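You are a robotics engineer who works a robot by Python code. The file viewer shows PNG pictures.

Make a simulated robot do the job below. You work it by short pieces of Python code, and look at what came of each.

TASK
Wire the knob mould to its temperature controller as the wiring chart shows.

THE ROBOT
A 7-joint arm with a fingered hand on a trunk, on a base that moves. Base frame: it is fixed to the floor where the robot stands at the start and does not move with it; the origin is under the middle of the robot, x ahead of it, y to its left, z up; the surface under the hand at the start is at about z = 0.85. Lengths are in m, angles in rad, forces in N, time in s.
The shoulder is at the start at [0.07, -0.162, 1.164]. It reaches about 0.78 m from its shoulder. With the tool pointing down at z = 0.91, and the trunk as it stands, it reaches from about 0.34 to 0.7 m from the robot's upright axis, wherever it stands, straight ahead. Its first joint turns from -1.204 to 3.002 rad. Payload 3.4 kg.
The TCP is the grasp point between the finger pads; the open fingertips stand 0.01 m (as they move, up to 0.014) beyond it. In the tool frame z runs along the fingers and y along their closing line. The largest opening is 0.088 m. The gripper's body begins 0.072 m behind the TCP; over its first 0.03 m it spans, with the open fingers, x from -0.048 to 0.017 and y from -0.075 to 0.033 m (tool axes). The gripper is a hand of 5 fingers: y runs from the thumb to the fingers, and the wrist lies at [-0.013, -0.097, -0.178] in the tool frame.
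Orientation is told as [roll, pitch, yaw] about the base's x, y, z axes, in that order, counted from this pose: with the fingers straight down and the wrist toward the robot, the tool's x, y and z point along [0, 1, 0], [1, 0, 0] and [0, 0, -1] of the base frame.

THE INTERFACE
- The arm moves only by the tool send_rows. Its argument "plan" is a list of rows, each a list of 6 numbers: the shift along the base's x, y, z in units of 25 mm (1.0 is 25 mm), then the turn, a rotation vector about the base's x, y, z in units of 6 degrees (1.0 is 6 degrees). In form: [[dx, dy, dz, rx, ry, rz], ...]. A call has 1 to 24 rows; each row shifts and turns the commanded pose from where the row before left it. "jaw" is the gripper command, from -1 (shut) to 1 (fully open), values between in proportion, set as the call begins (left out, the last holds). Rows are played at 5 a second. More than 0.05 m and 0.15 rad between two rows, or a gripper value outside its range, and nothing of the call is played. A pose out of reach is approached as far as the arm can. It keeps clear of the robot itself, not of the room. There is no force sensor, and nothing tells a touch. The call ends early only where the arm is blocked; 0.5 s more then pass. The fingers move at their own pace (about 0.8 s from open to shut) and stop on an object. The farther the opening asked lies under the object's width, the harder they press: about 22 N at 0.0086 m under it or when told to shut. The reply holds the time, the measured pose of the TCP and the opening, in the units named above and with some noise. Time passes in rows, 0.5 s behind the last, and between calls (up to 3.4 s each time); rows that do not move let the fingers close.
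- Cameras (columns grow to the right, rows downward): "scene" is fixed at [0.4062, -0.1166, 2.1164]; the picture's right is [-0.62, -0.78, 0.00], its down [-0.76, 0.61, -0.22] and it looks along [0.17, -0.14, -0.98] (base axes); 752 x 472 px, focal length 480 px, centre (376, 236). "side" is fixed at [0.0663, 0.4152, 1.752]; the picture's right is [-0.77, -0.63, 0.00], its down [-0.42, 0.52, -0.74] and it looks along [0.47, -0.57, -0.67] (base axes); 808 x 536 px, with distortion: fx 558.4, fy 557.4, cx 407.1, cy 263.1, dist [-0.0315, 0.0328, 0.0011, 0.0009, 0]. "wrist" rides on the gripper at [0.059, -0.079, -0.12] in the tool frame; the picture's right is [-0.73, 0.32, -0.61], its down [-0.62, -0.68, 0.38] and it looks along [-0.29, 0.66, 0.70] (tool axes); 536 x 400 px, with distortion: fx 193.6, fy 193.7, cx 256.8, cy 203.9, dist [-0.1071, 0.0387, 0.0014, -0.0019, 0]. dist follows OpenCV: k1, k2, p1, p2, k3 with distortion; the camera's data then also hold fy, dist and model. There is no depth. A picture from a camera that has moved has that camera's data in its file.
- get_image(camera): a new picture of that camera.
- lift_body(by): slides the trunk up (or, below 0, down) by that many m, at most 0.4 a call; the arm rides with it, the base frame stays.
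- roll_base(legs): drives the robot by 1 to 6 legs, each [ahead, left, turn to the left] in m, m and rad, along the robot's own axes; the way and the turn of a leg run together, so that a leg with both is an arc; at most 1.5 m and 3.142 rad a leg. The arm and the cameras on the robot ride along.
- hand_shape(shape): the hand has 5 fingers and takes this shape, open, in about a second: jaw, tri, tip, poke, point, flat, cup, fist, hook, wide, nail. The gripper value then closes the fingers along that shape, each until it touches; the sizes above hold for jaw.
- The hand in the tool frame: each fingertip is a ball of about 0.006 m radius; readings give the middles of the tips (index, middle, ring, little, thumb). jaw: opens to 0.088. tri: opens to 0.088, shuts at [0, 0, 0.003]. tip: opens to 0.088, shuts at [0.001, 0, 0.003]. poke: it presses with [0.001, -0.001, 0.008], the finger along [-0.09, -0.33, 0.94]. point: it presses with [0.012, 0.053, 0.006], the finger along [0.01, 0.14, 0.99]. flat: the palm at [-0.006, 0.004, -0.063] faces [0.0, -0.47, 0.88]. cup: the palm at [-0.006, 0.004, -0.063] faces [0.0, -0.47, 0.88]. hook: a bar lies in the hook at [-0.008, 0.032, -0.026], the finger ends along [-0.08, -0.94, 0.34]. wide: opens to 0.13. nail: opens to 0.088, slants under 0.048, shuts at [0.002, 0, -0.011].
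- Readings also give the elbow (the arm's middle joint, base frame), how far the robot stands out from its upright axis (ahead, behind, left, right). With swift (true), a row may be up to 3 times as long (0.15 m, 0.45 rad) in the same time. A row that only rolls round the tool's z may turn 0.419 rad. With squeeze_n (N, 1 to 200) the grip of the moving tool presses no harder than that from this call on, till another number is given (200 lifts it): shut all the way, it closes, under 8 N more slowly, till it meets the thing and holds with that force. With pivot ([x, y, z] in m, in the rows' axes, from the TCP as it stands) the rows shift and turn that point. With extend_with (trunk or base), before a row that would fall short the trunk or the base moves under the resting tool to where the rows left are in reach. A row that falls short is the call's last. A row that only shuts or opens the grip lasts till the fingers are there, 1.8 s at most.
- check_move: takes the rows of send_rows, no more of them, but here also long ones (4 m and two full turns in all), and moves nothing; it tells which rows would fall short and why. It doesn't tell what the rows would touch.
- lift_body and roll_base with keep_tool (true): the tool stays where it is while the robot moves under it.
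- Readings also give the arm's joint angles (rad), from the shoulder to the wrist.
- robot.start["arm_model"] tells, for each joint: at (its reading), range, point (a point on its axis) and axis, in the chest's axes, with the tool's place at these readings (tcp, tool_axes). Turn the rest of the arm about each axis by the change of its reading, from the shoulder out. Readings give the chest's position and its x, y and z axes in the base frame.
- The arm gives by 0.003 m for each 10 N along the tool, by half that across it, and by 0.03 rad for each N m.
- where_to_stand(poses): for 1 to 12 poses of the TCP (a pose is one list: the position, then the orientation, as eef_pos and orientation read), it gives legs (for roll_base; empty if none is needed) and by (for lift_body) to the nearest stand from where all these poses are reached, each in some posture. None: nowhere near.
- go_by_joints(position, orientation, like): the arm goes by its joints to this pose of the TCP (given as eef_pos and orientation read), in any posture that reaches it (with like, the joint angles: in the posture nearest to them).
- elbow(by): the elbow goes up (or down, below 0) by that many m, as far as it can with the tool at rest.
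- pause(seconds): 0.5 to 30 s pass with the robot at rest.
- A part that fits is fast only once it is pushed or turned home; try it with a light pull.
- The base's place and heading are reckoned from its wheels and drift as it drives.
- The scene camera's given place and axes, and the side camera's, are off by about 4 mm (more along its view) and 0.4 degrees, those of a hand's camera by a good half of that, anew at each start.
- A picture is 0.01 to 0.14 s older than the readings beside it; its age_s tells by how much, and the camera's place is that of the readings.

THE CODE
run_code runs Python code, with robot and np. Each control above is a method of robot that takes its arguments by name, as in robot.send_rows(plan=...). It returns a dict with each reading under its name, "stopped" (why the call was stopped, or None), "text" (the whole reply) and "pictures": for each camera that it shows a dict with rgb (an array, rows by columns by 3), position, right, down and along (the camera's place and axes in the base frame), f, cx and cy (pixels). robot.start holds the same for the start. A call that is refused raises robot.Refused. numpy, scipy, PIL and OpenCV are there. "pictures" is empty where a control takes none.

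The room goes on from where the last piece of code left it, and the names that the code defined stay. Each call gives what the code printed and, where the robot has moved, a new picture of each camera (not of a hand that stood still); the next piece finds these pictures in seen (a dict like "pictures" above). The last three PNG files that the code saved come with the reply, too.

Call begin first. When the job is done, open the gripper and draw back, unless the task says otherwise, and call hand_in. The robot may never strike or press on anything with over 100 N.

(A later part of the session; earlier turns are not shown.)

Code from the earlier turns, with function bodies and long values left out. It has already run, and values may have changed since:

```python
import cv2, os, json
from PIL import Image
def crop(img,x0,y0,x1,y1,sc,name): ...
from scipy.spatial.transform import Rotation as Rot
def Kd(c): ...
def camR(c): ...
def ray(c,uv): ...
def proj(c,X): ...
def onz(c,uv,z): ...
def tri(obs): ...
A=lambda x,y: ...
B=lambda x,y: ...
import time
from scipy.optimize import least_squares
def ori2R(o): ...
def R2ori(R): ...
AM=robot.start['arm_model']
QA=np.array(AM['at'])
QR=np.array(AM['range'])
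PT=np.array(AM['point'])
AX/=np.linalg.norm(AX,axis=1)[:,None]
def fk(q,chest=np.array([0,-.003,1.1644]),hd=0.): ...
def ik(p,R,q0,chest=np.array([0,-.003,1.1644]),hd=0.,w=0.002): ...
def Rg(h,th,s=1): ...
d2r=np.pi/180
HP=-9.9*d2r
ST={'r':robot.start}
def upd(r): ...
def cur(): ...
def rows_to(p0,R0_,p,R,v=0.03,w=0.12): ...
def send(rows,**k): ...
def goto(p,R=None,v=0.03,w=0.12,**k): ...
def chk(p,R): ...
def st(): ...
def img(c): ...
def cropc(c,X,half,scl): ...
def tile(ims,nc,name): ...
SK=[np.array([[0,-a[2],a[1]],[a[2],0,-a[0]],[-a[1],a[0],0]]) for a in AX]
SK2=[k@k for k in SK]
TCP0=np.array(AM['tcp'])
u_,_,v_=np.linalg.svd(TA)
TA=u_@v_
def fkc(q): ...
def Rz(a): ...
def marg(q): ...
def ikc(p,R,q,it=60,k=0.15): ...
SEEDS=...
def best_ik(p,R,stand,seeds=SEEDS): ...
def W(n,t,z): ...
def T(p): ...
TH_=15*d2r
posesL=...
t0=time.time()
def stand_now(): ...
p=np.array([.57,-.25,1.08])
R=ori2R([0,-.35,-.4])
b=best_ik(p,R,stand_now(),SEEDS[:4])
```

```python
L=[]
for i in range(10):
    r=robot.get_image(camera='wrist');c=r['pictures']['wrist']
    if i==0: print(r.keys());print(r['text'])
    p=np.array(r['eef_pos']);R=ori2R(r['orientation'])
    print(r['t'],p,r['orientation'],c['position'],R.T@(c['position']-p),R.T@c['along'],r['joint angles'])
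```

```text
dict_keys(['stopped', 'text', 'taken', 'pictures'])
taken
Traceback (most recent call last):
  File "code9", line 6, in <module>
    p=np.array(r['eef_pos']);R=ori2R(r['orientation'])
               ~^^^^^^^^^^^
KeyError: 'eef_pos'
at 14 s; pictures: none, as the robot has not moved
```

```python
for i in range(6):
    c=img('wrist');print({k:v for k,v in c.items() if k in('position','right','along','age_s')})
for i in range(8):
    r=upd(robot.pause(seconds=.5));c=img('wrist');p,R=cur()
    print(r['t'],p,r['orientation'],c['position'],R.T@(c['position']-p),R.T@c['along'],r['joint angles'])
```

```text
{'position': array([ 0.4863, -0.1507,  1.1669]), 'right': array([-0.1946, -0.7071,  0.6798]), 'along': array([ 0.6761, -0.5987, -0.4293]), 'age_s': 0.037}
{'position': array([ 0.4863, -0.1507,  1.1669]), 'right': array([-0.1946, -0.7071,  0.6798]), 'along': array([ 0.6761, -0.5987, -0.4293]), 'age_s': 0.037}
{'position': array([ 0.4863, -0.1507,  1.1669]), 'right': array([-0.1946, -0.7071,  0.6798]), 'along': array([ 0.6761, -0.5987, -0.4293]), 'age_s': 0.037}
{'position': array([ 0.4863, -0.1507,  1.1669]), 'right': array([-0.1946, -0.7071,  0.6798]), 'along': array([ 0.6761, -0.5987, -0.4293]), 'age_s': 0.037}
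{'position': array([ 0.4863, -0.1507,  1.1669]), 'right': array([-0.1946, -0.7071,  0.6798]), 'along': array([ 0.6761, -0.5987, -0.4293]), 'age_s': 0.037}
{'position': array([ 0.4863, -0.1507,  1.1669]), 'right': array([-0.1946, -0.7071,  0.6798]), 'along': array([ 0.6761, -0.5987, -0.4293]), 'age_s': 0.037}
14.2 [ 0.5703 -0.2497  1.0805] [0.002, -0.346, -0.4] [ 0.4863 -0.151   1.1668] [ 0.0584 -0.0797 -0.1203] [-0.2898  0.6585  0.6944] [1.609, 0.965, -1.876, 1.974, 0.447, -1.304, 1.712]
14.7 [ 0.5702 -0.2498  1.0804] [0.001, -0.346, -0.4] [ 0.4862 -0.1511  1.1667] [ 0.0583 -0.0797 -0.1204] [-0.2892  0.6582  0.6949] [1.609, 0.965, -1.876, 1.974, 0.447, -1.304, 1.712]
15.2 [ 0.5702 -0.2498  1.0804] [0.001, -0.346, -0.4] [ 0.4863 -0.1511  1.1667] [ 0.0584 -0.0796 -0.1204] [-0.2892  0.6583  0.695 ] [1.609, 0.965, -1.876, 1.974, 0.447, -1.304, 1.712]
15.7 [ 0.5702 -0.2498  1.0804] [0.002, -0.348, -0.4] [ 0.4863 -0.1511  1.1667] [ 0.0585 -0.0793 -0.1205] [-0.2899  0.6569  0.696 ] [1.609, 0.965, -1.876, 1.974, 0.447, -1.304, 1.712]
16.2 [ 0.5702 -0.2498  1.0804] [0.002, -0.348, -0.4] [ 0.4863 -0.1511  1.1667] [ 0.0585 -0.0793 -0.1205] [-0.2899  0.6569  0.696 ] [1.609, 0.965, -1.876, 1.974, 0.447, -1.304, 1.712]
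16.7 [ 0.5702 -0.2498  1.0804] [0.002, -0.348, -0.4] [ 0.4863 -0.1511  1.1667] [ 0.0585 -0.0793 -0.1205] [-0.2899  0.6569  0.696 ] [1.609, 0.965, -1.876, 1.974, 0.447, -1.304, 1.712]
17.2 [ 0.5702 -0.2498  1.0804] [0.002, -0.348, -0.4] [ 0.4863 -0.1511  1.1667] [ 0.0585 -0.0793 -0.1205] [-0.2899  0.6569  0.696 ] [1.609, 0.965, -1.876, 1.974, 0.447, -1.304, 1.712]
17.7 [ 0.5702 -0.2498  1.0804] [0.002, -0.348, -0.4] [ 0.4863 -0.1511  1.1667] [ 0.0585 -0.0793 -0.1205] [-0.2899  0.6569  0.696 ] [1.609, 0.965, -1.876, 1.974, 0.447, -1.304, 1.712]
at 18 s; pictures: scene, wrist, side
```

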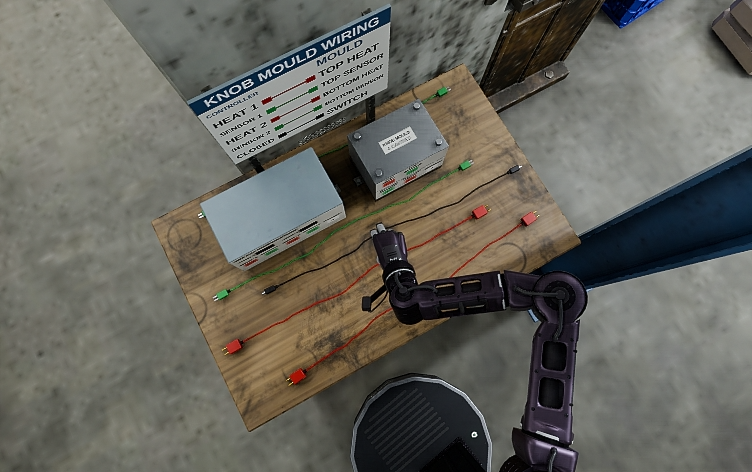

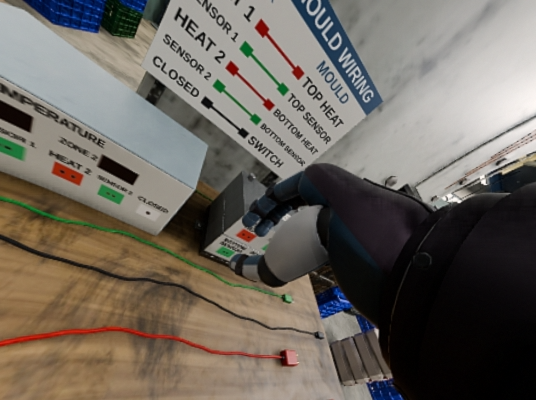

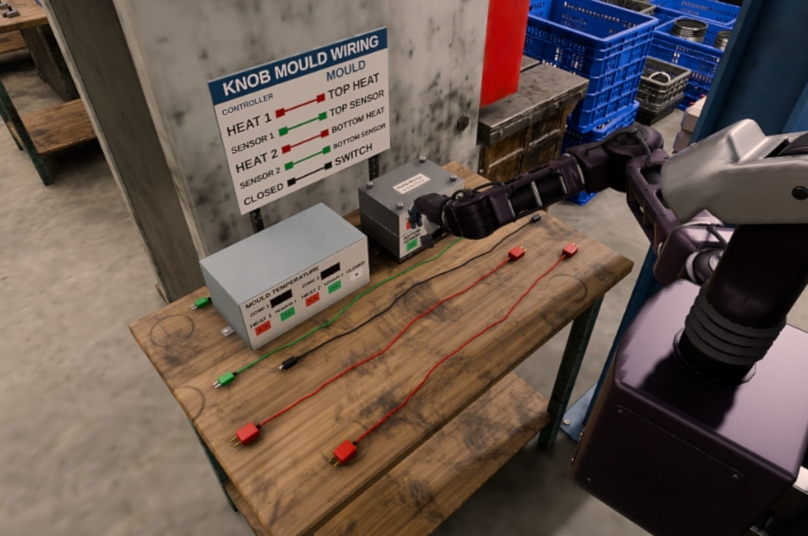

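```python
import pickle
HAND=[([.007,.018,.003],.007),([-.008,.018,.003],.007),([0,-.019,.002],.007),([0,.028,-.025],.013),([0,-.028,-.025],.013),([-.03,.01,-.035],.018),([-.014,.015,-.06],.035),([-.005,-.025,-.07],.027),([-.014,-.02,-.09],.038),([-.013,-.06,-.13],.04),([-.013,-.097,-.178],.05),([.064,-.09,-.132],.03)]
BOX={'ctl':([.762,-.135,0],[.935,.18,.985]),'mould':([.764,-.44,0],[.915,-.225,1.005]),'table':([.38,-.66,0],[1.03,.35,.845]),'chart':([.955,-.38,.8],[1.0,.06,1.33]),'wall':([1.03,-.7,0],[1.5,.3,2.5]),'pillar':([.05,-1.05,0],[.36,-.72,2.5])}
def clear(p,R):
    out=(9,None,None)
    for i,(c,rad) in enumerate(HAND):
        x=T(np.array(p)+R@np.array(c))
        for k,(a,b) in BOX.items():
            d=np.linalg.norm(np.maximum(0,np.maximum(np.array(a)-x,x-np.array(b))))-rad
            if d<out[0]: out=(round(d,4),i,k)
    return out
def pathclear(p,R):
    p0,Rc=cur();rv=Rot.from_matrix(R@Rc.T).as_rotvec()
    return min((clear(p0+(np.array(p)-p0)*a,Rot.from_rotvec(rv*a).as_matrix()@Rc) for a in np.linspace(0.05,1,20)),key=lambda x:x[0])
def short(p,R):
    p0,Rc=cur();t=robot.check_move(plan=rows_to(p0,Rc,p,R,.1,.3))['text'].split('\n')[0];return t
def safego(p,R,m=.015,**k):
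    c=pathclear(p,R)
    if c[0]<m: print('too close',c);return False
    t=short(p,R)
    if 'would fall short' in t: print(t);return False
    r=goto(p,R,**k)
    if r.get('stopped') or 'out of reach' in r['text']: print(r['text']);return False
    return True
VIEWS=[]
def view(tag=''):
    r=upd(robot.pause(seconds=.5));c=img('wrist');c['r']={k:v for k,v in r.items() if k!='pictures'};c['tag']=tag;VIEWS.append(c);return c
view('s0')
print(short(W(.66,-.2,.95),ori2R([0,-.35,-.4])))
V=[(W(.66,-.2,.95),ori2R([0,-.35,-.4])),(W(.67,-.10,.93),ori2R([0,-.45,-.2])),(W(.68,-.33,.94),ori2R([0,-.4,-.6])),(W(.67,-.42,.94),ori2R([0,-.35,-.6])),(W(.68,-.37,.92),Rg(HP,40*d2r)),(W(.68,-.25,.92),Rg(HP,25*d2r)),(W(.68,-.15,.92),Rg(HP,45*d2r))]
for p,R in V:
    ok=safego(p,R);print(ok)
    if ok: view('s0');st()
tile([Image.fromarray(c['rgb']) for c in VIEWS],3,'a.png')
```

```text
every row is in reach
True
p [0.6148, -0.3111, 0.9491] o [-0.001, -0.352, -0.401] w 0.0225 q [1.311, 0.862, -1.92, 1.475, 0.188, -0.902, 1.866] elb [0.2813, -0.3784, 1.2269] chest [-0.0001, -0.0019, 1.2916]
True
p [0.6428, -0.2133, 0.9297] o [0.002, -0.443, -0.203] w 0.0225 q [1.23, 0.658, -1.913, 1.375, -0.021, -0.88, 1.955] elb [0.313, -0.3301, 1.1965] chest [0.0015, -0.002, 1.2949]
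True
p [0.6157, -0.4436, 0.9403] o [0.004, -0.404, -0.597] w 0.0225 q [1.227, 0.93, -1.874, 1.18, 0.148, -0.733, 1.936] elb [0.2606, -0.3939, 1.219] chest [0.0024, -0.0028, 1.2954]
True
p [0.5868, -0.5279, 0.9412] o [-0.007, -0.352, -0.599] w 0.0225 q [1.246, 1.026, -1.929, 1.019, 0.251, -0.468, 1.841] elb [0.2389, -0.4124, 1.2264] chest [0.0005, -0.0034, 1.2928]
True
p [0.6066, -0.4819, 0.919] o [0.698, -0.003, -1.744] w 0.0225 q [1.059, 0.819, -1.581, 0.951, 0.414, -0.983, 2.752] elb [0.2726, -0.3676, 1.1789] chest [0.0007, -0.003, 1.2924]
True
p [0.6278, -0.3634, 0.9227] o [0.439, 0.001, -1.745] w 0.0225 q [1.157, 0.574, -1.567, 0.894, 0.632, -1.297, 2.513] elb [0.3213, -0.3039, 1.1805] chest [0.0012, -0.0017, 1.2929]
True
p [0.6426, -0.2649, 0.9184] o [0.78, 0.004, -1.743] w 0.0225 q [1.077, 0.443, -1.613, 1.044, 0.311, -1.398, 3.009] elb [0.3247, -0.2686, 1.1573] chest [0.0016, -0.0018, 1.2933]
at 34 s; pictures: scene, wrist, side, a.png
```

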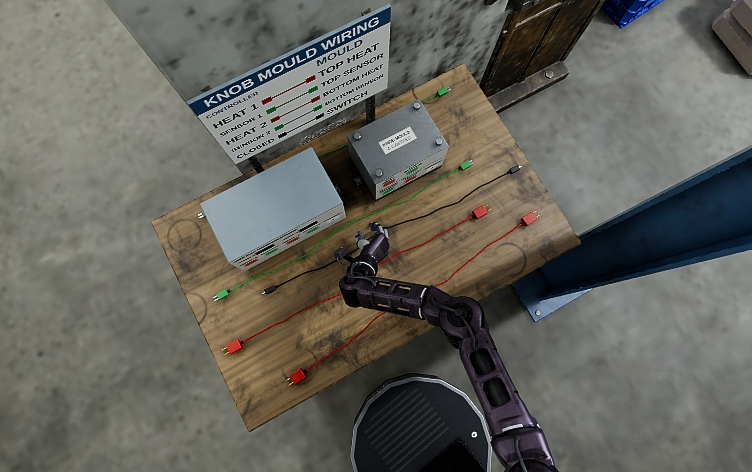

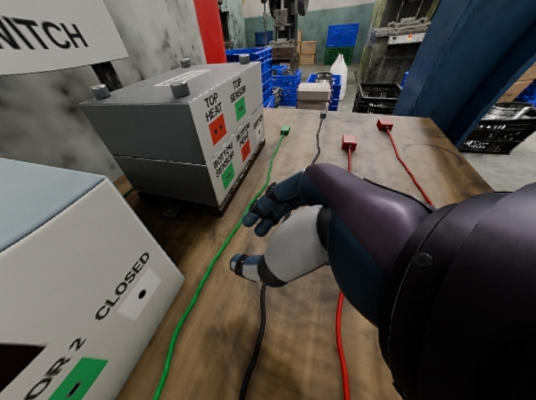

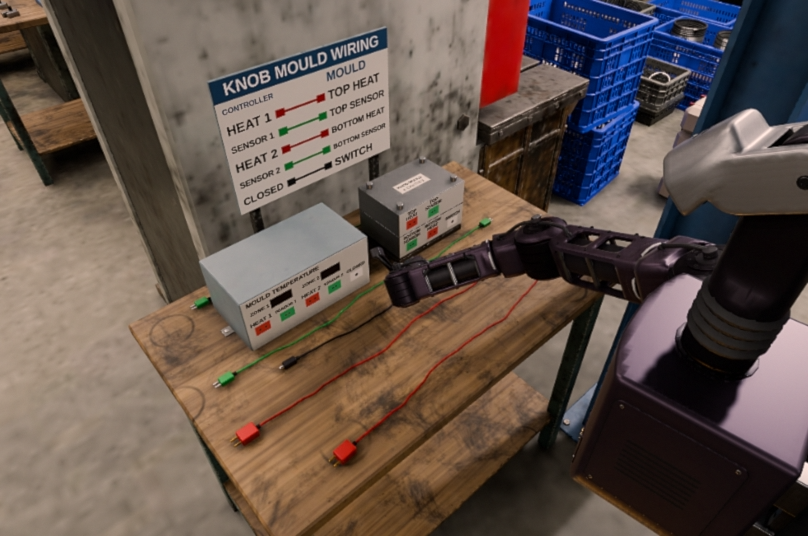

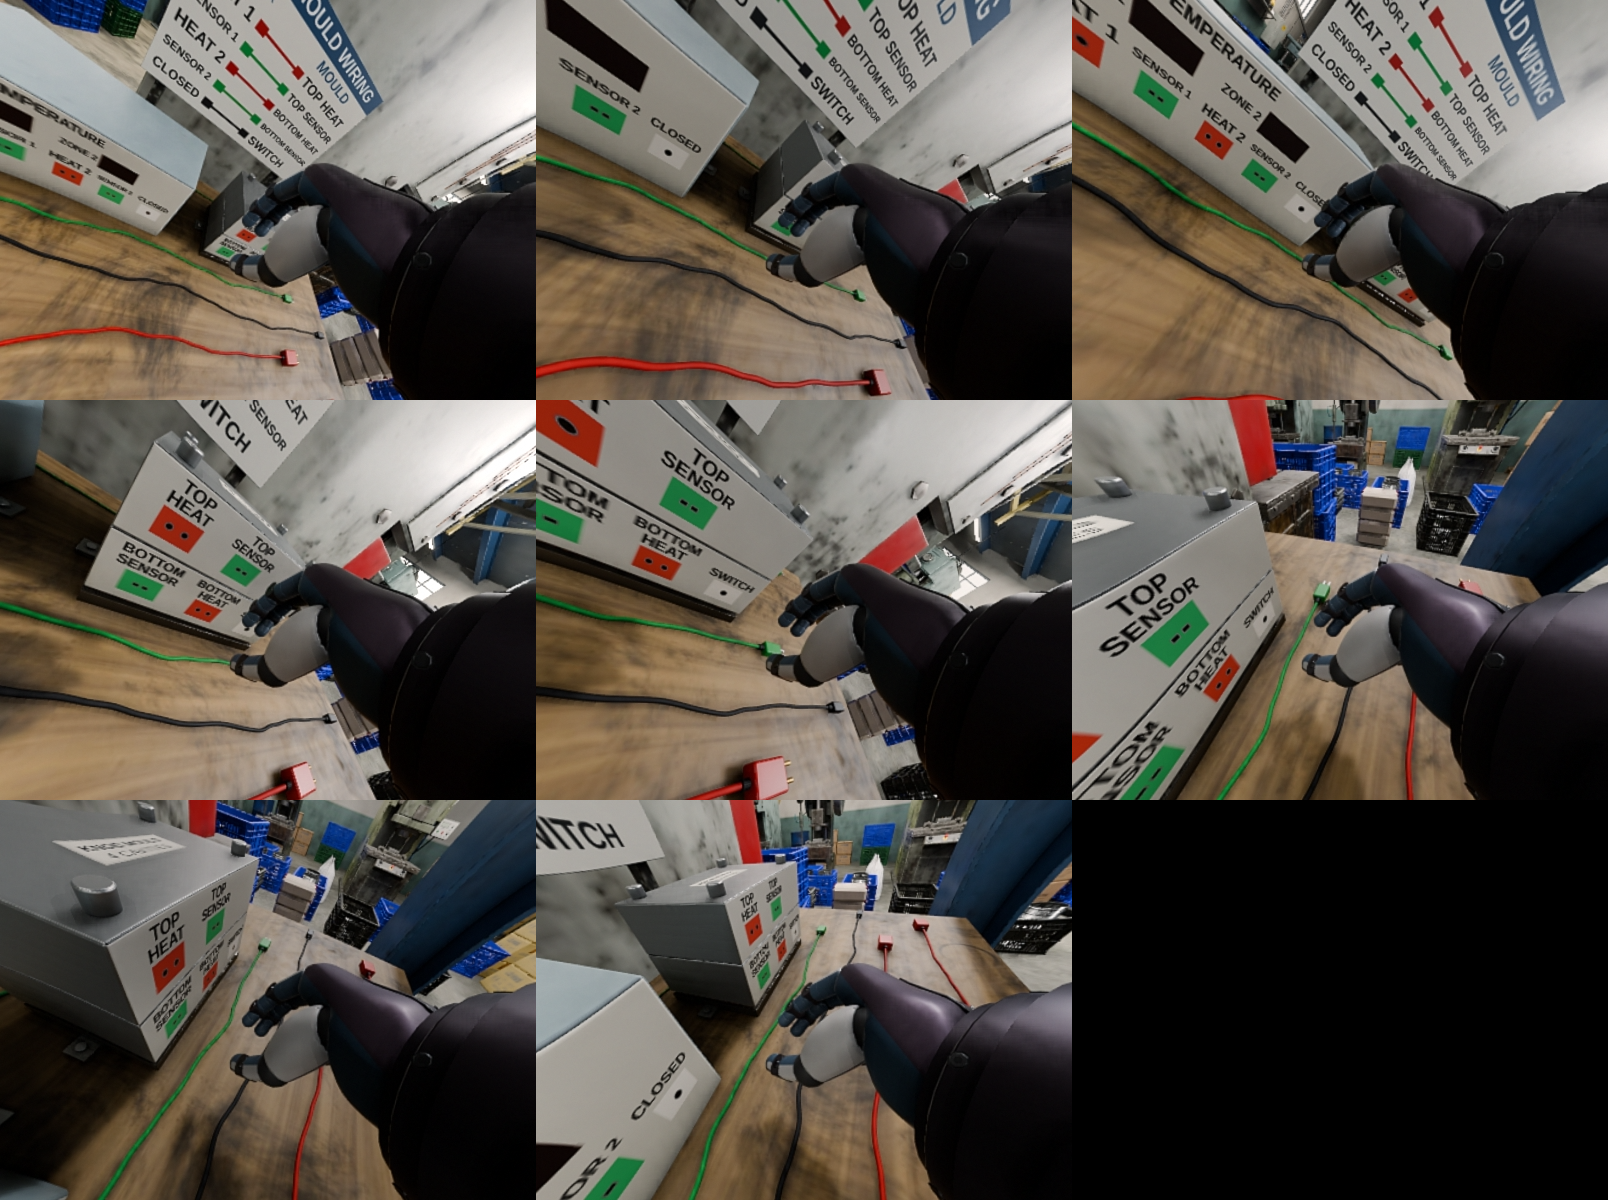

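```python
V=[(W(.67,-.08,.93),ori2R([0,-.5,-.7])),(W(.66,.0,.93),ori2R([0,-.5,-.4])),(W(.66,.04,.94),ori2R([0,-.4,.1])),(W(.68,-.12,.92),ori2R([0,-.2,-.1])),(W(.68,-.3,.92),ori2R([0,-.2,0])),(W(.69,-.45,.91),ori2R([0.2,-.2,-.9]))]
for p,R in V:
    ok=safego(p,R);print(ok)
    if ok: view('s0');st()
def plane_warp(c,O,ex,ey,w,h,res,interp=cv2.INTER_CUBIC):
    xs=(np.arange(int(round(w/res)))+.5)*res-w/2;ys=(np.arange(int(round(h/res)))+.5)*res-h/2
    X=O+xs[None,:,None]*ex+ys[:,None,None]*ey
    Xc=(X-c['position'])@camR(c);K,d=Kd(c)
    x=Xc[...,0]/Xc[...,2];y=Xc[...,1]/Xc[...,2];r2=x*x+y*y
    k=1+d[0]*r2+d[1]*r2*r2
    u=K[0,0]*(x*k+2*d[2]*x*y+d[3]*(r2+2*x*x))+K[0,2];v=K[1,1]*(y*k+d[2]*(r2+2*y*y)+2*d[3]*x*y)+K[1,2]
    bad=(Xc[...,2]<.01)|(r2>4);u[bad]=-10;v[bad]=-10
    return cv2.remap(c['rgb'],u.astype(np.float32),v.astype(np.float32),interp)
EN,ET,EZ=W(1,0,0),W(0,1,0),W(0,0,1)
tile([Image.fromarray(plane_warp(c,W(.763,-.13,.915),-ET,-EZ,.66,.16,.0008)) for c in VIEWS],2,'a.png')
```

```text
True
p [0.6457, -0.1943, 0.9301] o [0.008, -0.5, -0.701] w 0.0225 q [1.265, 0.353, -2.004, 1.168, 0.29, -1.356, 2.143] elb [0.3479, -0.2424, 1.1903] chest [0.0014, -0.002, 1.2928]
True
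p [0.6505, -0.1129, 0.9301] o [-0.003, -0.499, -0.403] w 0.0225 q [1.272, 0.288, -2.04, 1.222, 0.178, -1.234, 2.1] elb [0.3574, -0.2263, 1.1921] chest [0.0013, -0.0017, 1.2938]
True
p [0.6578, -0.0744, 0.94] o [0.004, -0.402, 0.105] w 0.0225 q [1.391, 0.393, -2.128, 1.307, 0.077, -0.717, 1.979] elb [0.356, -0.261, 1.223] chest [0.0016, -0.0017, 1.2908]
True
p [0.6491, -0.2342, 0.92] o [-0.005, -0.199, -0.098] w 0.0225 q [1.415, 0.62, -2.159, 1.213, 0.438, -0.529, 1.71] elb [0.332, -0.3238, 1.2386] chest [0.0018, -0.0016, 1.2941]
True
p [0.6171, -0.414, 0.9221] o [0.0, -0.198, -0.003] w 0.0225 q [1.408, 0.843, -2.314, 0.908, 0.497, 0.07, 1.543] elb [0.2849, -0.3779, 1.2395] chest [0.0016, -0.0022, 1.2941]
would fall short: row 3 (row 3: the arm is stretched; short by 0.012 m and 0.07 rad; the last pose is in reach with the trunk moved by -0.05 m; with extend_with the robot looks for a place from which the rows are in reach)
False
at 45 s; pictures: scene, wrist, side, a.png
```

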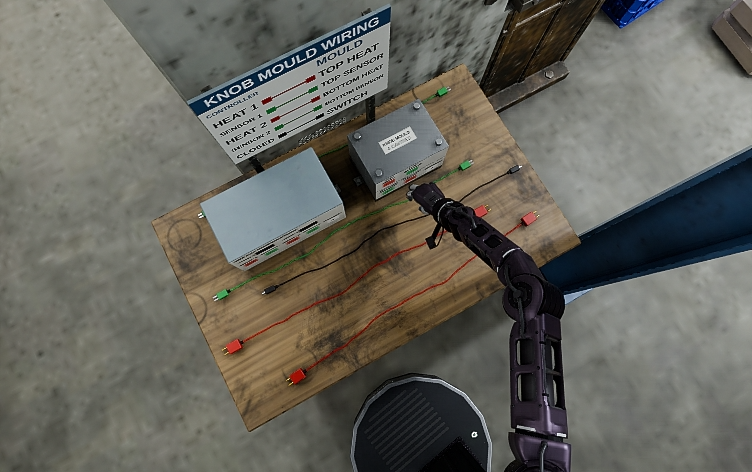

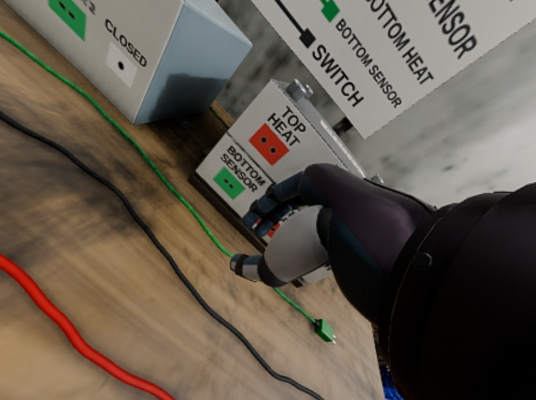

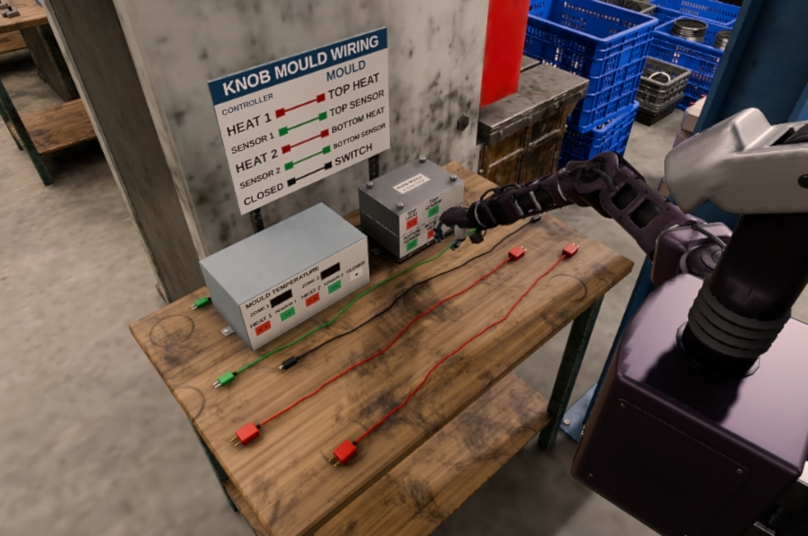

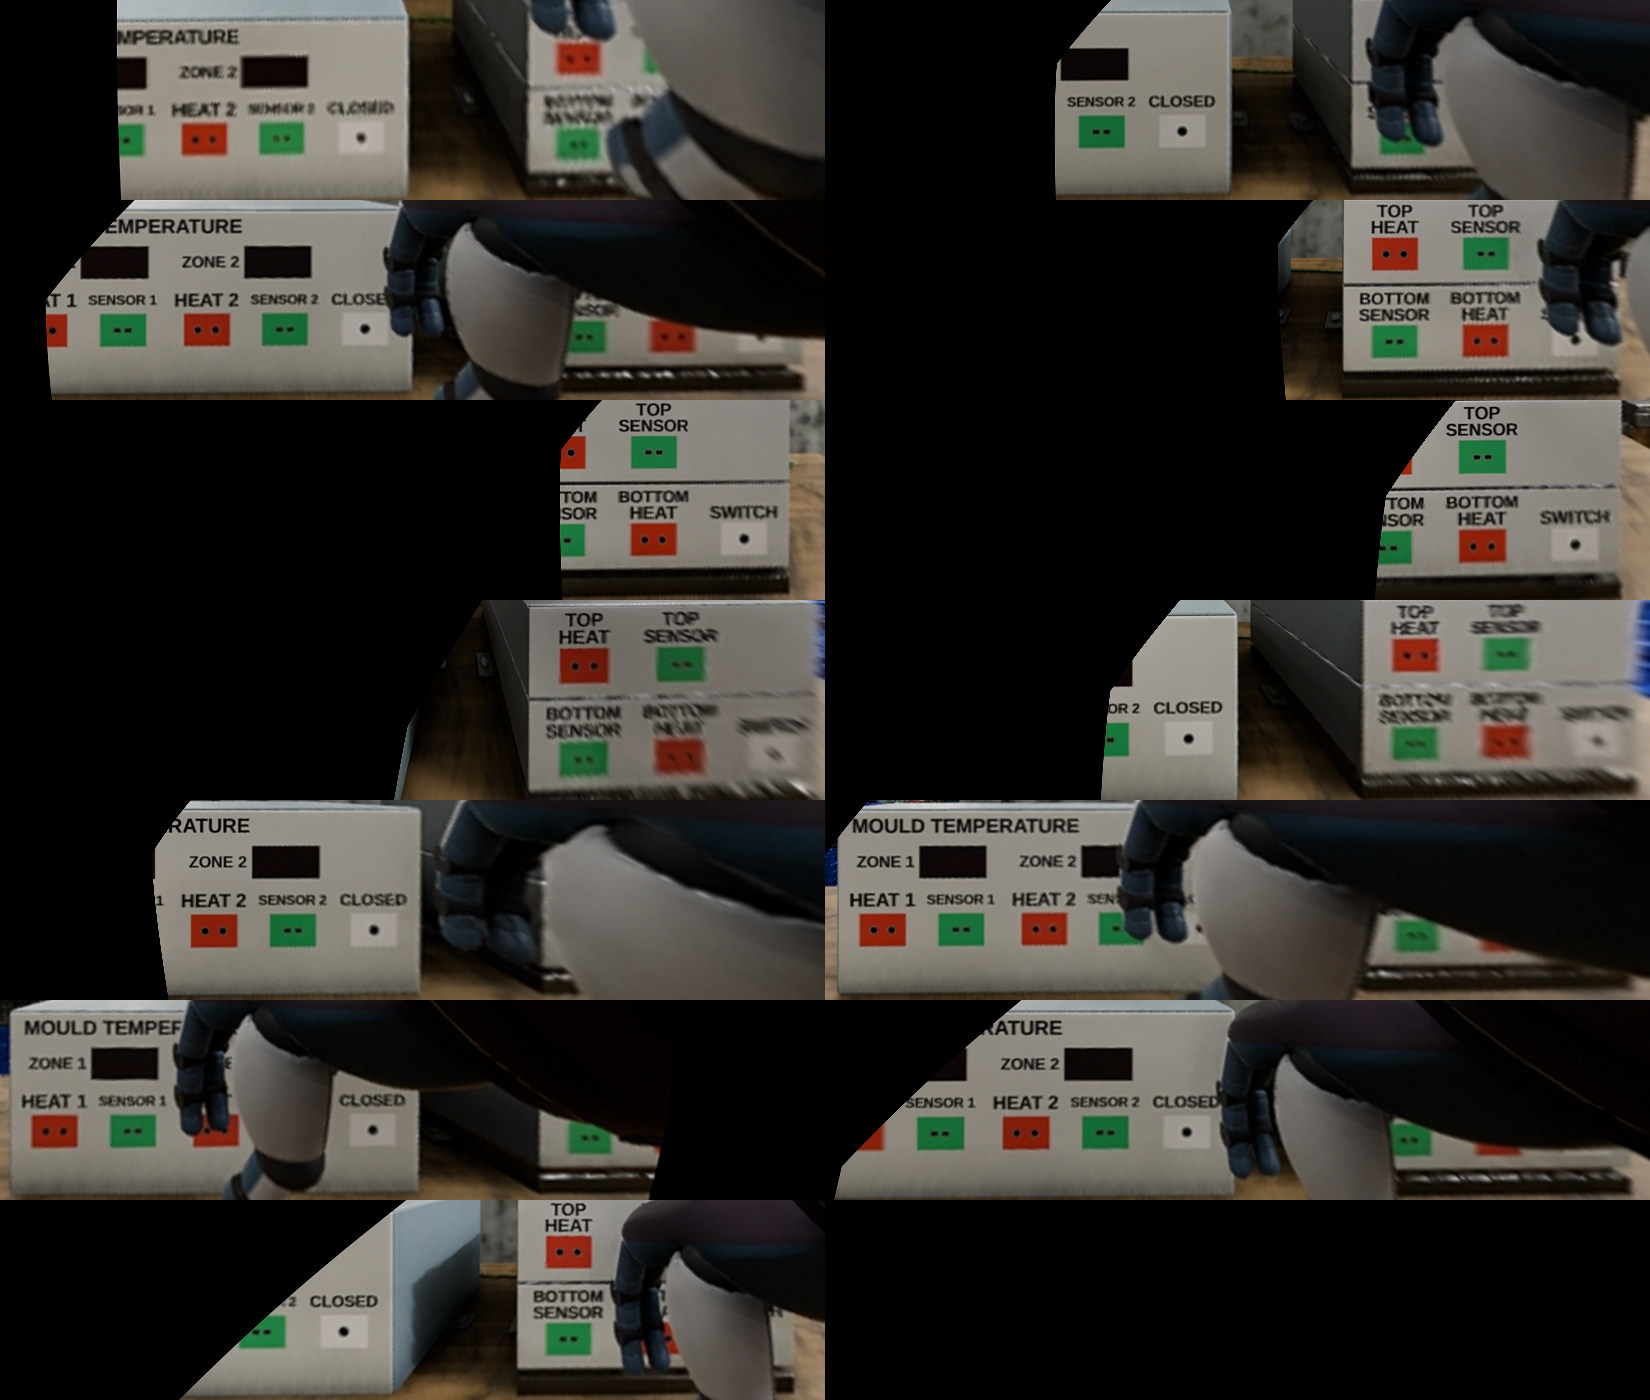

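```python
from scipy import ndimage as ndi
SOCK={'H1':W(.76,.152,.89),'S1':W(.76,.09,.89),'H2':W(.76,.028,.89),'S2':W(.76,-.034,.89),'CL':W(.76,-.096,.89),
'TH':W(.76,-.26,.952),'TS':W(.76,-.332,.952),'BS':W(.76,-.26,.883),'BH':W(.76,-.332,.883),'SW':W(.76,-.404,.883)}
KIND={'H1':'r','H2':'r','TH':'r','BH':'r','S1':'g','S2':'g','TS':'g','BS':'g','CL':'k','SW':'k'}
def det_sock(c,k,X=None,en=None,dbg=None,tol=.018):
    X=SOCK[k] if X is None else X
    et=ET if en is None else np.cross(EZ,en)
    res=.0004;w,h=.076,.064
    im=plane_warp(c,X,-et,-EZ,w,h,res).astype(float);H_,W_=im.shape[:2]
    valid=im.sum(2)>3
    r,g,b=im[...,0],im[...,1],im[...,2]
    if KIND[k]=='k':
        lum=ndi.gaussian_filter(im.mean(2),1);bg=ndi.median_filter(lum,31)
        f=np.clip((bg-lum)/np.maximum(bg,20),0,1);lab,n=ndi.label(f>.3);best=None
        for i in range(1,n+1):
            m=lab==i;a=m.sum()*res*res*1e6
            if not 15<a<75: continue
            ring=ndi.binary_dilation(m,iterations=12)&~ndi.binary_dilation(m,iterations=5)
            if lum[ring].min()<.78*np.median(lum[ring]) or np.median(lum[ring])<70: continue
            m2=ndi.binary_dilation(m,iterations=3);cy,cx=ndi.center_of_mass(f*m2)
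            d=np.hypot(cx-W_/2,cy-H_/2)*res
            if d<tol and(best is None or d<best[0]): best=(d,cx,cy,a)
        if best is None: return None
        _,cx,cy,a=best
    else:
        f=(r-(g+b)/2) if KIND[k]=='r' else (g-(r+b)/2)
        f=ndi.gaussian_filter(f,1)
        lab,n=ndi.label(f>20)
        if n==0: return None
        i=max(range(1,n+1),key=lambda i:(lab==i).sum());lv=np.median(f[lab==i])
        lab,n=ndi.label(f>lv*.5+(3 if KIND[k]=='r' else 0));i=max(range(1,n+1),key=lambda i:(lab==i).sum())
        m=ndi.binary_fill_holes(lab==i);a=m.sum()*res*res*1e6
        if not 820<a<1120: return None
        md=ndi.binary_dilation(m,iterations=3)
        if (~valid[md&~m]).any() or md[0].any() or md[-1].any() or md[:,0].any() or md[:,-1].any(): return None
        if np.percentile(im.mean(2)[ndi.binary_dilation(m,iterations=6)&~md],4)<45: return None
        cy,cx=ndi.center_of_mass(m)
    Y=X-et*((cx+.5)*res-w/2)-EZ*((cy+.5)*res-h/2)
    if dbg is not None:
        im=im.astype(np.uint8).copy();cv2.circle(im,(int(round(cx)),int(round(cy))),2,(255,255,0),-1);dbg.append(Image.fromarray(im))
    return proj(c,Y),a
OBS=[];dbg=[]
for i,c in enumerate(VIEWS):
    for k in SOCK:
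        o=det_sock(c,k,dbg=dbg)
        if o: OBS.append((i,k,o[0]))
print(len(OBS),[(i,k) for i,k,_ in OBS]);tile(dbg,9,'a.png')
def corr(c,he):
    R=camR(c);d=dict(c);R2=R@Rot.from_rotvec(he[3:6]).as_matrix()
    d['position']=np.array(c['position'])+R@he[:3];d['right'],d['down'],d['along']=R2.T;return d
names=list(SOCK)
def resid(x):
    he=x[:6];S=dict(zip(names,x[6:].reshape(-1,3)));out=[]
    cs=[corr(c,he) for c in VIEWS]
    for i,k,uv in OBS: out+=list(proj(cs[i],S[k])-uv)
    return np.r_[out,he[:3]/.003*.3,he[3:]/.005*.3]
x0=np.r_[np.zeros(6),np.array([SOCK[k] for k in names]).ravel()]
sol=least_squares(resid,x0,loss='soft_l1',f_scale=.5,x_scale=.001)
print(sol.x[:6]);rr=resid(sol.x)[:-6].reshape(-1,2);print('rms',np.sqrt((rr**2).mean()))
for k,X in zip(names,sol.x[6:].reshape(-1,3)): print(k,T(X))
for (i,k,_),e in zip(OBS,rr): print(i,k,np.round(e,2),end='; ')
```

```text
44 [(0, 'H2'), (0, 'S2'), (0, 'CL'), (0, 'TH'), (0, 'BS'), (1, 'S2'), (1, 'CL'), (2, 'S1'), (2, 'H2'), (2, 'S2'), (2, 'CL'), (3, 'TH'), (3, 'TS'), (3, 'BS'), (3, 'BH'), (4, 'TS'), (4, 'BH'), (4, 'SW'), (5, 'TS'), (5, 'BH'), (5, 'SW'), (6, 'TH'), (6, 'TS'), (6, 'BS'), (7, 'CL'), (7, 'TH'), (7, 'TS'), (7, 'BS'), (7, 'SW'), (8, 'H2'), (8, 'S2'), (8, 'CL'), (9, 'H1'), (9, 'S1'), (9, 'H2'), (10, 'H1'), (10, 'S1'), (10, 'CL'), (11, 'S1'), (11, 'H2'), (11, 'S2'), (11, 'CL'), (12, 'TH'), (12, 'BS')]
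[ 0.0015 -0.0014  0.0001 -0.0057 -0.0005 -0.004 ]
rms 0.36325249720926045
H1 [0.7331 0.1433 0.9069]
S1 [0.7456 0.0896 0.9008]
H2 [0.7464 0.0283 0.9011]
S2 [ 0.748  -0.0295  0.9005]
CL [ 0.7482 -0.0892  0.9007]
TH [ 0.7512 -0.2553  0.9579]
TS [ 0.7522 -0.3237  0.958 ]
BS [ 0.7513 -0.2552  0.8924]
BH [ 0.7528 -0.3237  0.8917]
SW [ 0.752  -0.3916  0.8935]
0 H2 [0.11 0.04]; 0 S2 [ 0.35 -0.08]; 0 CL [ 0.16 -0.19]; 0 TH [-0.26 -0.08]; 0 BS [-0.32 -0.2 ]; 1 S2 [-0.49  0.1 ]; 1 CL [-0.22  0.29]; 2 S1 [-0.63 -0.73]; 2 H2 [-0.3  -0.75]; 2 S2 [ 0.07 -0.28]; 2 CL [ 0.02 -0.14]; 3 TH [ 0.81 -0.21]; 3 TS [ 1.02 -0.18]; 3 BS [ 0.62 -0.12]; 3 BH [ 0.3  -0.12]; 4 TS [-0.57  0.4 ]; 4 BH [-0.46  0.41]; 4 SW [-0.03 -0.07]; 5 TS [-0.04  0.02]; 5 BH [-0.19 -0.21]; 5 SW [-0.05 -0.13]; 6 TH [ 0.17 -0.19]; 6 TS [-0.07 -0.46]; 6 BS [ 0.28 -0.35]; 7 CL [-0.1   0.23]; 7 TH [-0.09  0.59]; 7 TS [0.02 0.31]; 7 BS [-0.03  0.85]; 7 SW [0.22 0.21]; 8 H2 [-0.06  0.32]; 8 S2 [-0.16 -0.03]; 8 CL [ 0.03 -0.1 ]; 9 H1 [ 0.01 -0.17]; 9 S1 [-0.02 -0.16]; 9 H2 [ 0.13 -0.27]; 10 H1 [-0.05  0.29]; 10 S1 [0.38 0.27]; 10 CL [ 0.01 -0.02]; 11 S1 [0.25 0.6 ]; 11 H2 [0.22 0.24]; 11 S2 [0.58 0.46]; 11 CL [0.44 0.41]; 12 TH [-0.98 -0.05]; 12 BS [-1.02 -0.22];
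at 45 s; pictures: a.png
```

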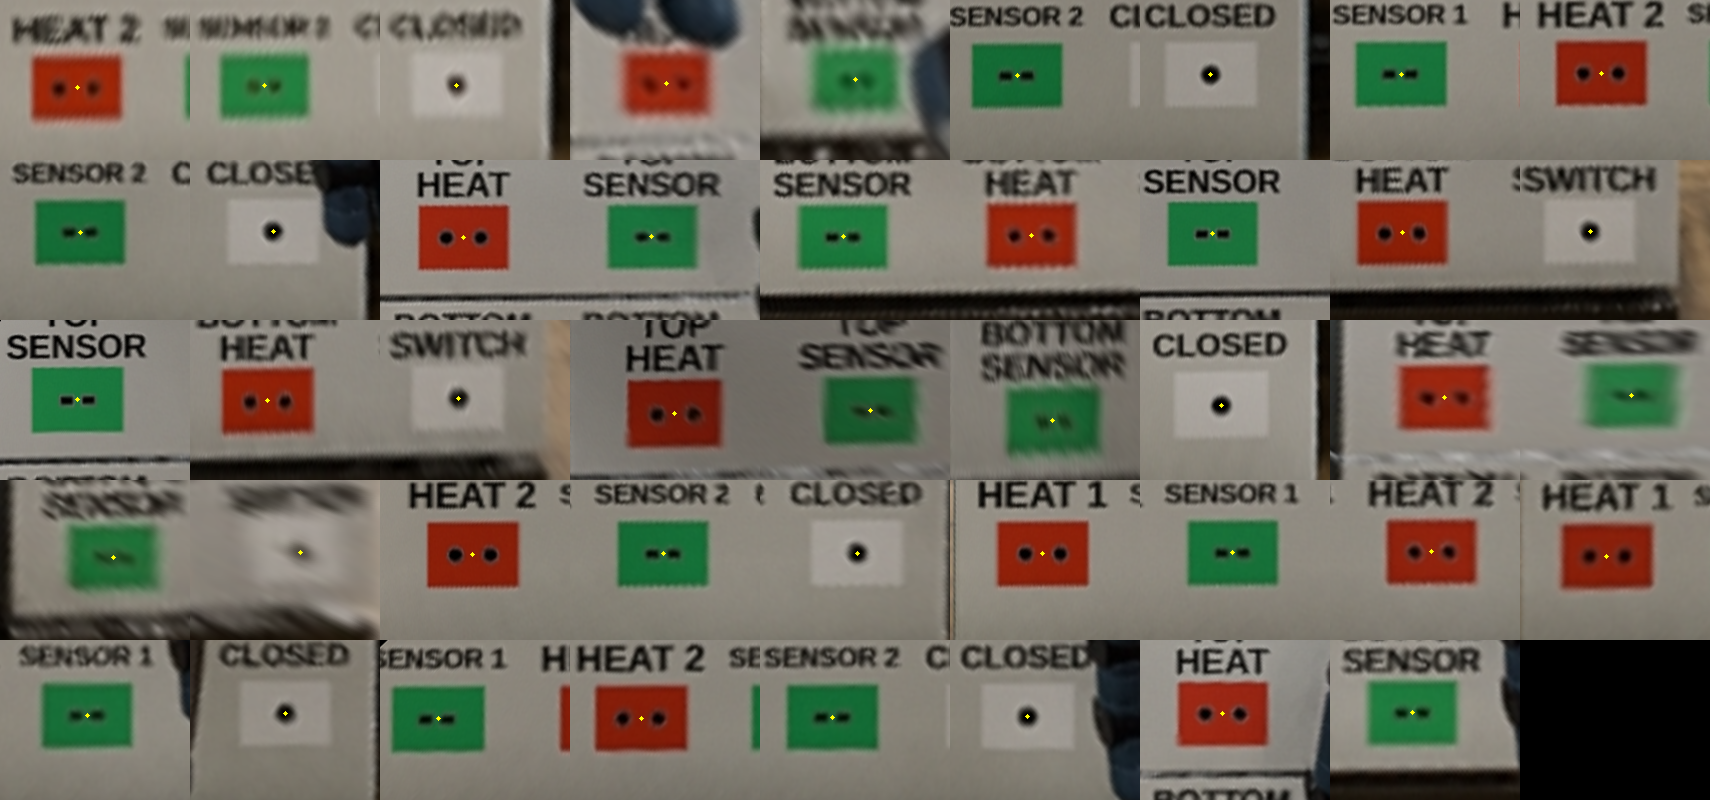

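```python
def layout(y):
    S={}
    c=y[0:3];h=y[3];s=y[4];t=Rz(h)@[0,1,0]
    for i,k in enumerate(['H1','S1','H2','S2','CL']): S[k]=c+t*s*(2-i)
    c=y[5:8];h=y[8];s=y[9];v=y[10];t=Rz(h)@[0,1,0]
    for k,(a,b) in {'TH':(1,1),'TS':(0,1),'BS':(1,0),'BH':(0,0),'SW':(-1,0)}.items(): S[k]=c+t*s*a+EZ*v*b
    return S
def pert(c,d):
    R=camR(c);o=dict(c);R2=Rot.from_rotvec(d[3:6]).as_matrix()@R
    o['position']=np.array(c['position'])+d[:3];o['right'],o['down'],o['along']=R2.T;return o
nv=len(VIEWS)
def resid(x):
    he=x[:6];S=layout(x[6:17]);D=x[17:].reshape(-1,6);out=[]
    cs=[pert(corr(c,he),d) for c,d in zip(VIEWS,D)]
    for i,k,uv in OBS: out+=list((proj(cs[i],S[k])-uv)/.15)
    return np.r_[out,he[:3]/.0025,he[3:]/.004,(D/np.r_[[.0004]*3,[.0015]*3]).ravel()]
x0=np.r_[sol.x[:6],W(.747,.03,.9),HP,.06,W(.752,-.324,.892),HP,.068,.066,np.zeros(6*nv)]
sol2=least_squares(resid,x0,loss='soft_l1',x_scale=.001)
x=sol2.x;sg=np.sqrt(np.diag(np.linalg.inv(sol2.jac.T@sol2.jac)))
print('he',x[:6],sg[:6]);print(T(x[6:9]),x[9]/d2r,x[10],T(x[11:14]),x[14]/d2r,x[15:17]);print(sg[6:17])
print('rms px',np.sqrt((resid(x)[:2*len(OBS)]**2).mean())*.15);print(np.round(x[17:].reshape(-1,6)*1000,1))
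HE=x[:6].copy();LAY=x[6:17].copy();SOCK=layout(LAY)
n0=len(VIEWS)
V=[(W(.60,-.47,.90),ori2R([0,0,-.2])),(W(.63,-.50,.90),ori2R([0,-.1,-1.0])),(W(.66,-.56,.91),ori2R([0,-.2,-.7]))]
for p,R in V:
    ok=safego(p,R);print(ok)
    if ok: view('s0');st()
tile([Image.fromarray(c['rgb']).resize((1072,800),Image.BICUBIC) for c in VIEWS[n0:]],2,'a.png')
```

```text
he [ 0.0014 -0.0011 -0.0002 -0.0034  0.0012 -0.0035] [0.0007 0.0005 0.001  0.0015 0.0016 0.0014]
[0.7459 0.0291 0.9016] -9.127368615538897 0.05906908564002601 [ 0.7515 -0.3235  0.8937] -9.344363405042609 [0.0681 0.0651]
[0.001  0.0006 0.0011 0.0026 0.0002 0.0007 0.0006 0.0012 0.0024 0.0002 0.0002]
rms px 0.40463322835283105
[[-0.2  0.   0.   0.4  0.5  0.4]
 [-0.1  0.2 -0.2  0.   0.8  0.6]
 [ 0.3 -0.1 -0.   0.  -0.4 -0.8]
 [-0.3 -0.3  1.  -0.4 -0.5 -2. ]
 [ 0.   0.2 -0.2 -0.1  0.1  0.5]
 [ 0.3 -0.1 -0.1 -0.1 -0.4  0.5]
 [ 0.  -0.6  0.1 -1.2  0.4 -0.6]
 [-0.   0.2  0.1  1.2 -0.2  0.3]
 [-1.1  0.6  0.6 -0.7 -0.   0.5]
 [ 0.1  0.1  0.1  0.4 -0.4  0.9]
 [ 0.1 -0.6 -0.  -0.1 -0.1 -0.4]
 [ 0.3 -0.3 -0.4 -2.   0.4 -1.7]
 [-0.   0.4 -0.2  0.8  0.4  0.8]]
True
p [0.5124, -0.5651, 0.8985] o [0.002, -0.002, -0.195] w 0.0225 q [1.237, 0.965, -2.316, 0.527, 0.007, 0.445, 2.121] elb [0.2477, -0.4054, 1.2116] chest [0.0009, -0.0038, 1.2918]
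would fall short: row 2, 3 (row 2: joint 3, 7 at its end (1 is at the shoulder); short by 0.006 m and 0.14 rad; another posture of the arm reaches the last pose; with extend_with the robot looks for a place from which the rows are in reach)
False
would fall short: row 1, 2 (row 1: the arm is stretched; short by 0.032 m and 0.157 rad; the last pose is in reach with the trunk moved by -0.15 m; with extend_with the robot looks for a place from which the rows are in reach)
False
at 48 s; pictures: scene, wrist, side
```

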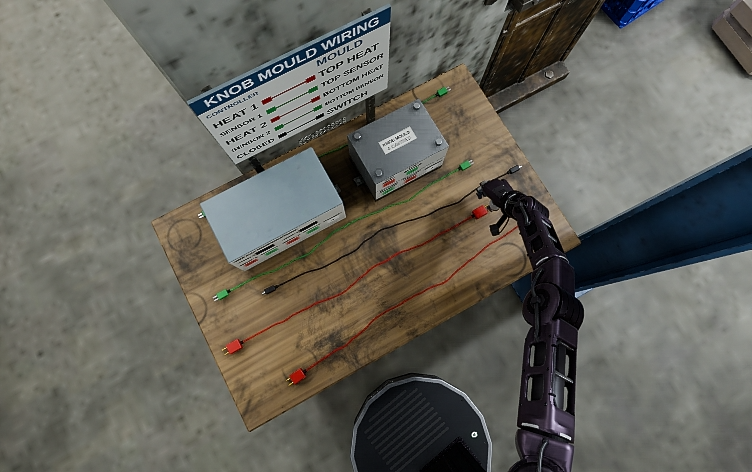

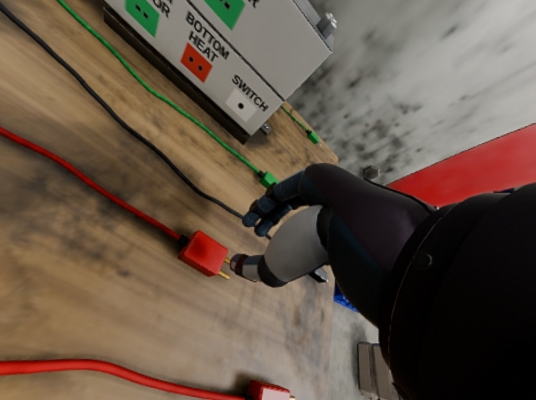

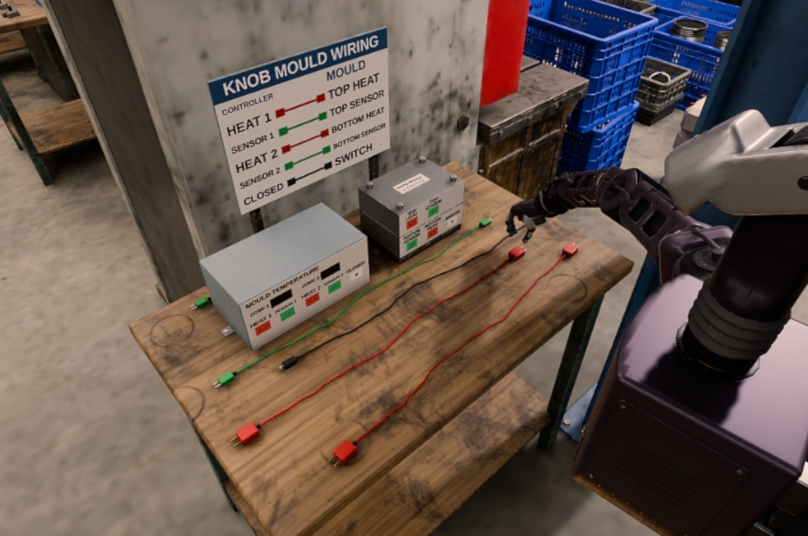

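```python
V=[(W(.58,-.50,.90),ori2R([0,-.3,-.3])),(W(.59,-.43,.90),ori2R([-.25,0,-.1])),(W(.60,-.44,.91),ori2R([0,-.2,-.9]))]
for p,R in V:
    ok=safego(p,R);print(ok)
    if ok: view('s0');st()
def layout(y):
    S={}
    c=y[0:3];t=Rz(y[3])@[0,1,0]
    for k,a in zip(['H1','S1','H2','S2','CL'],[y[4],y[5],0,y[6],y[7]]): S[k]=c+t*a
    c=y[8:11];t=Rz(y[11])@[0,1,0];v=y[12]
    for k,(a,b) in {'TH':(y[13],1),'TS':(y[14],1),'BS':(y[15],0),'BH':(0,0),'SW':(y[16],0)}.items(): S[k]=c+t*a+EZ*v*b
    return S
OBS=[]
for i,c in enumerate(VIEWS):
    for k in SOCK:
        cc=corr(c,HE)
        o=det_sock(cc,k,tol=.006)
        if o and np.linalg.norm(cc['position']-SOCK[k])<.36: OBS.append((i,k,o[0]))
nv=len(VIEWS)
def resid(x):
    he=x[:6];S=layout(x[6:23]);D=x[23:].reshape(-1,6);out=[]
    cs=[pert(corr(c,he),d) for c,d in zip(VIEWS,D)]
    for i,k,uv in OBS: out+=list((proj(cs[i],S[k])-uv)/.15)
    return np.r_[out,he[:3]/.0025,he[3:]/.004,(D/np.r_[[.0004]*3,[.0015]*3]).ravel()]
x0=np.r_[HE,LAY[:4],.12,.06,-.058,-.118,LAY[5:9],.065,.068,0,.068,-.068,np.zeros(6*nv)]
sol2=least_squares(resid,x0,loss='soft_l1',x_scale=.001)
x=sol2.x;sg=np.sqrt(np.diag(np.linalg.inv(sol2.jac.T@sol2.jac)))
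print('he',x[:6],sg[:6]);print(T(x[6:9]),x[9]/d2r,x[10:14],T(x[14:17]),x[17]/d2r,x[18:23]);print(sg[6:23])
rr=resid(x)[:2*len(OBS)].reshape(-1,2)*.15
print(len(OBS),'rms px',np.sqrt((rr**2).mean()));print(np.round(x[23:].reshape(-1,6)*1000,1))
print([(i,k,np.round(e,2)) for (i,k,_),e in zip(OBS,rr) if abs(e).max()>.3])
tile([cropc(c,W(.598,-.462,.86),50,6) for c in VIEWS[n0:]]+[cropc(VIEWS[4],W(.598,-.462,.86),50,6)],3,'a.png')
```

```text
True
p [0.4846, -0.5917, 0.8984] o [0.003, -0.302, -0.305] w 0.0225 q [0.679, 1.211, -1.314, 0.867, 0.276, 0.113, 1.393] elb [0.1595, -0.4396, 1.1917] chest [0.0003, -0.0034, 1.2932]
True
p [0.5071, -0.5249, 0.8999] o [-0.252, 0.001, -0.105] w 0.0225 q [1.529, 1.047, -2.512, 1.1, 0.915, -0.152, 0.99] elb [0.236, -0.421, 1.2608] chest [0.0007, -0.0031, 1.2928]
True
p [0.5146, -0.5367, 0.9106] o [-0.006, -0.201, -0.894] w 0.0225 q [1.203, 1.122, -1.892, 1.208, 0.483, -0.744, 1.827] elb [0.215, -0.4274, 1.2273] chest [0.0007, -0.0031, 1.2928]
Traceback (most recent call last):
  File "code15", line 27, in <module>
    x=sol2.x;sg=np.sqrt(np.diag(np.linalg.inv(sol2.jac.T@sol2.jac)))
                                ~~~~~~~~~~~~~^^^^^^^^^^^^^^^^^^^^^
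numpy.linalg.LinAlgError: Singular matrix
at 54 s; pictures: scene, wrist, side
```

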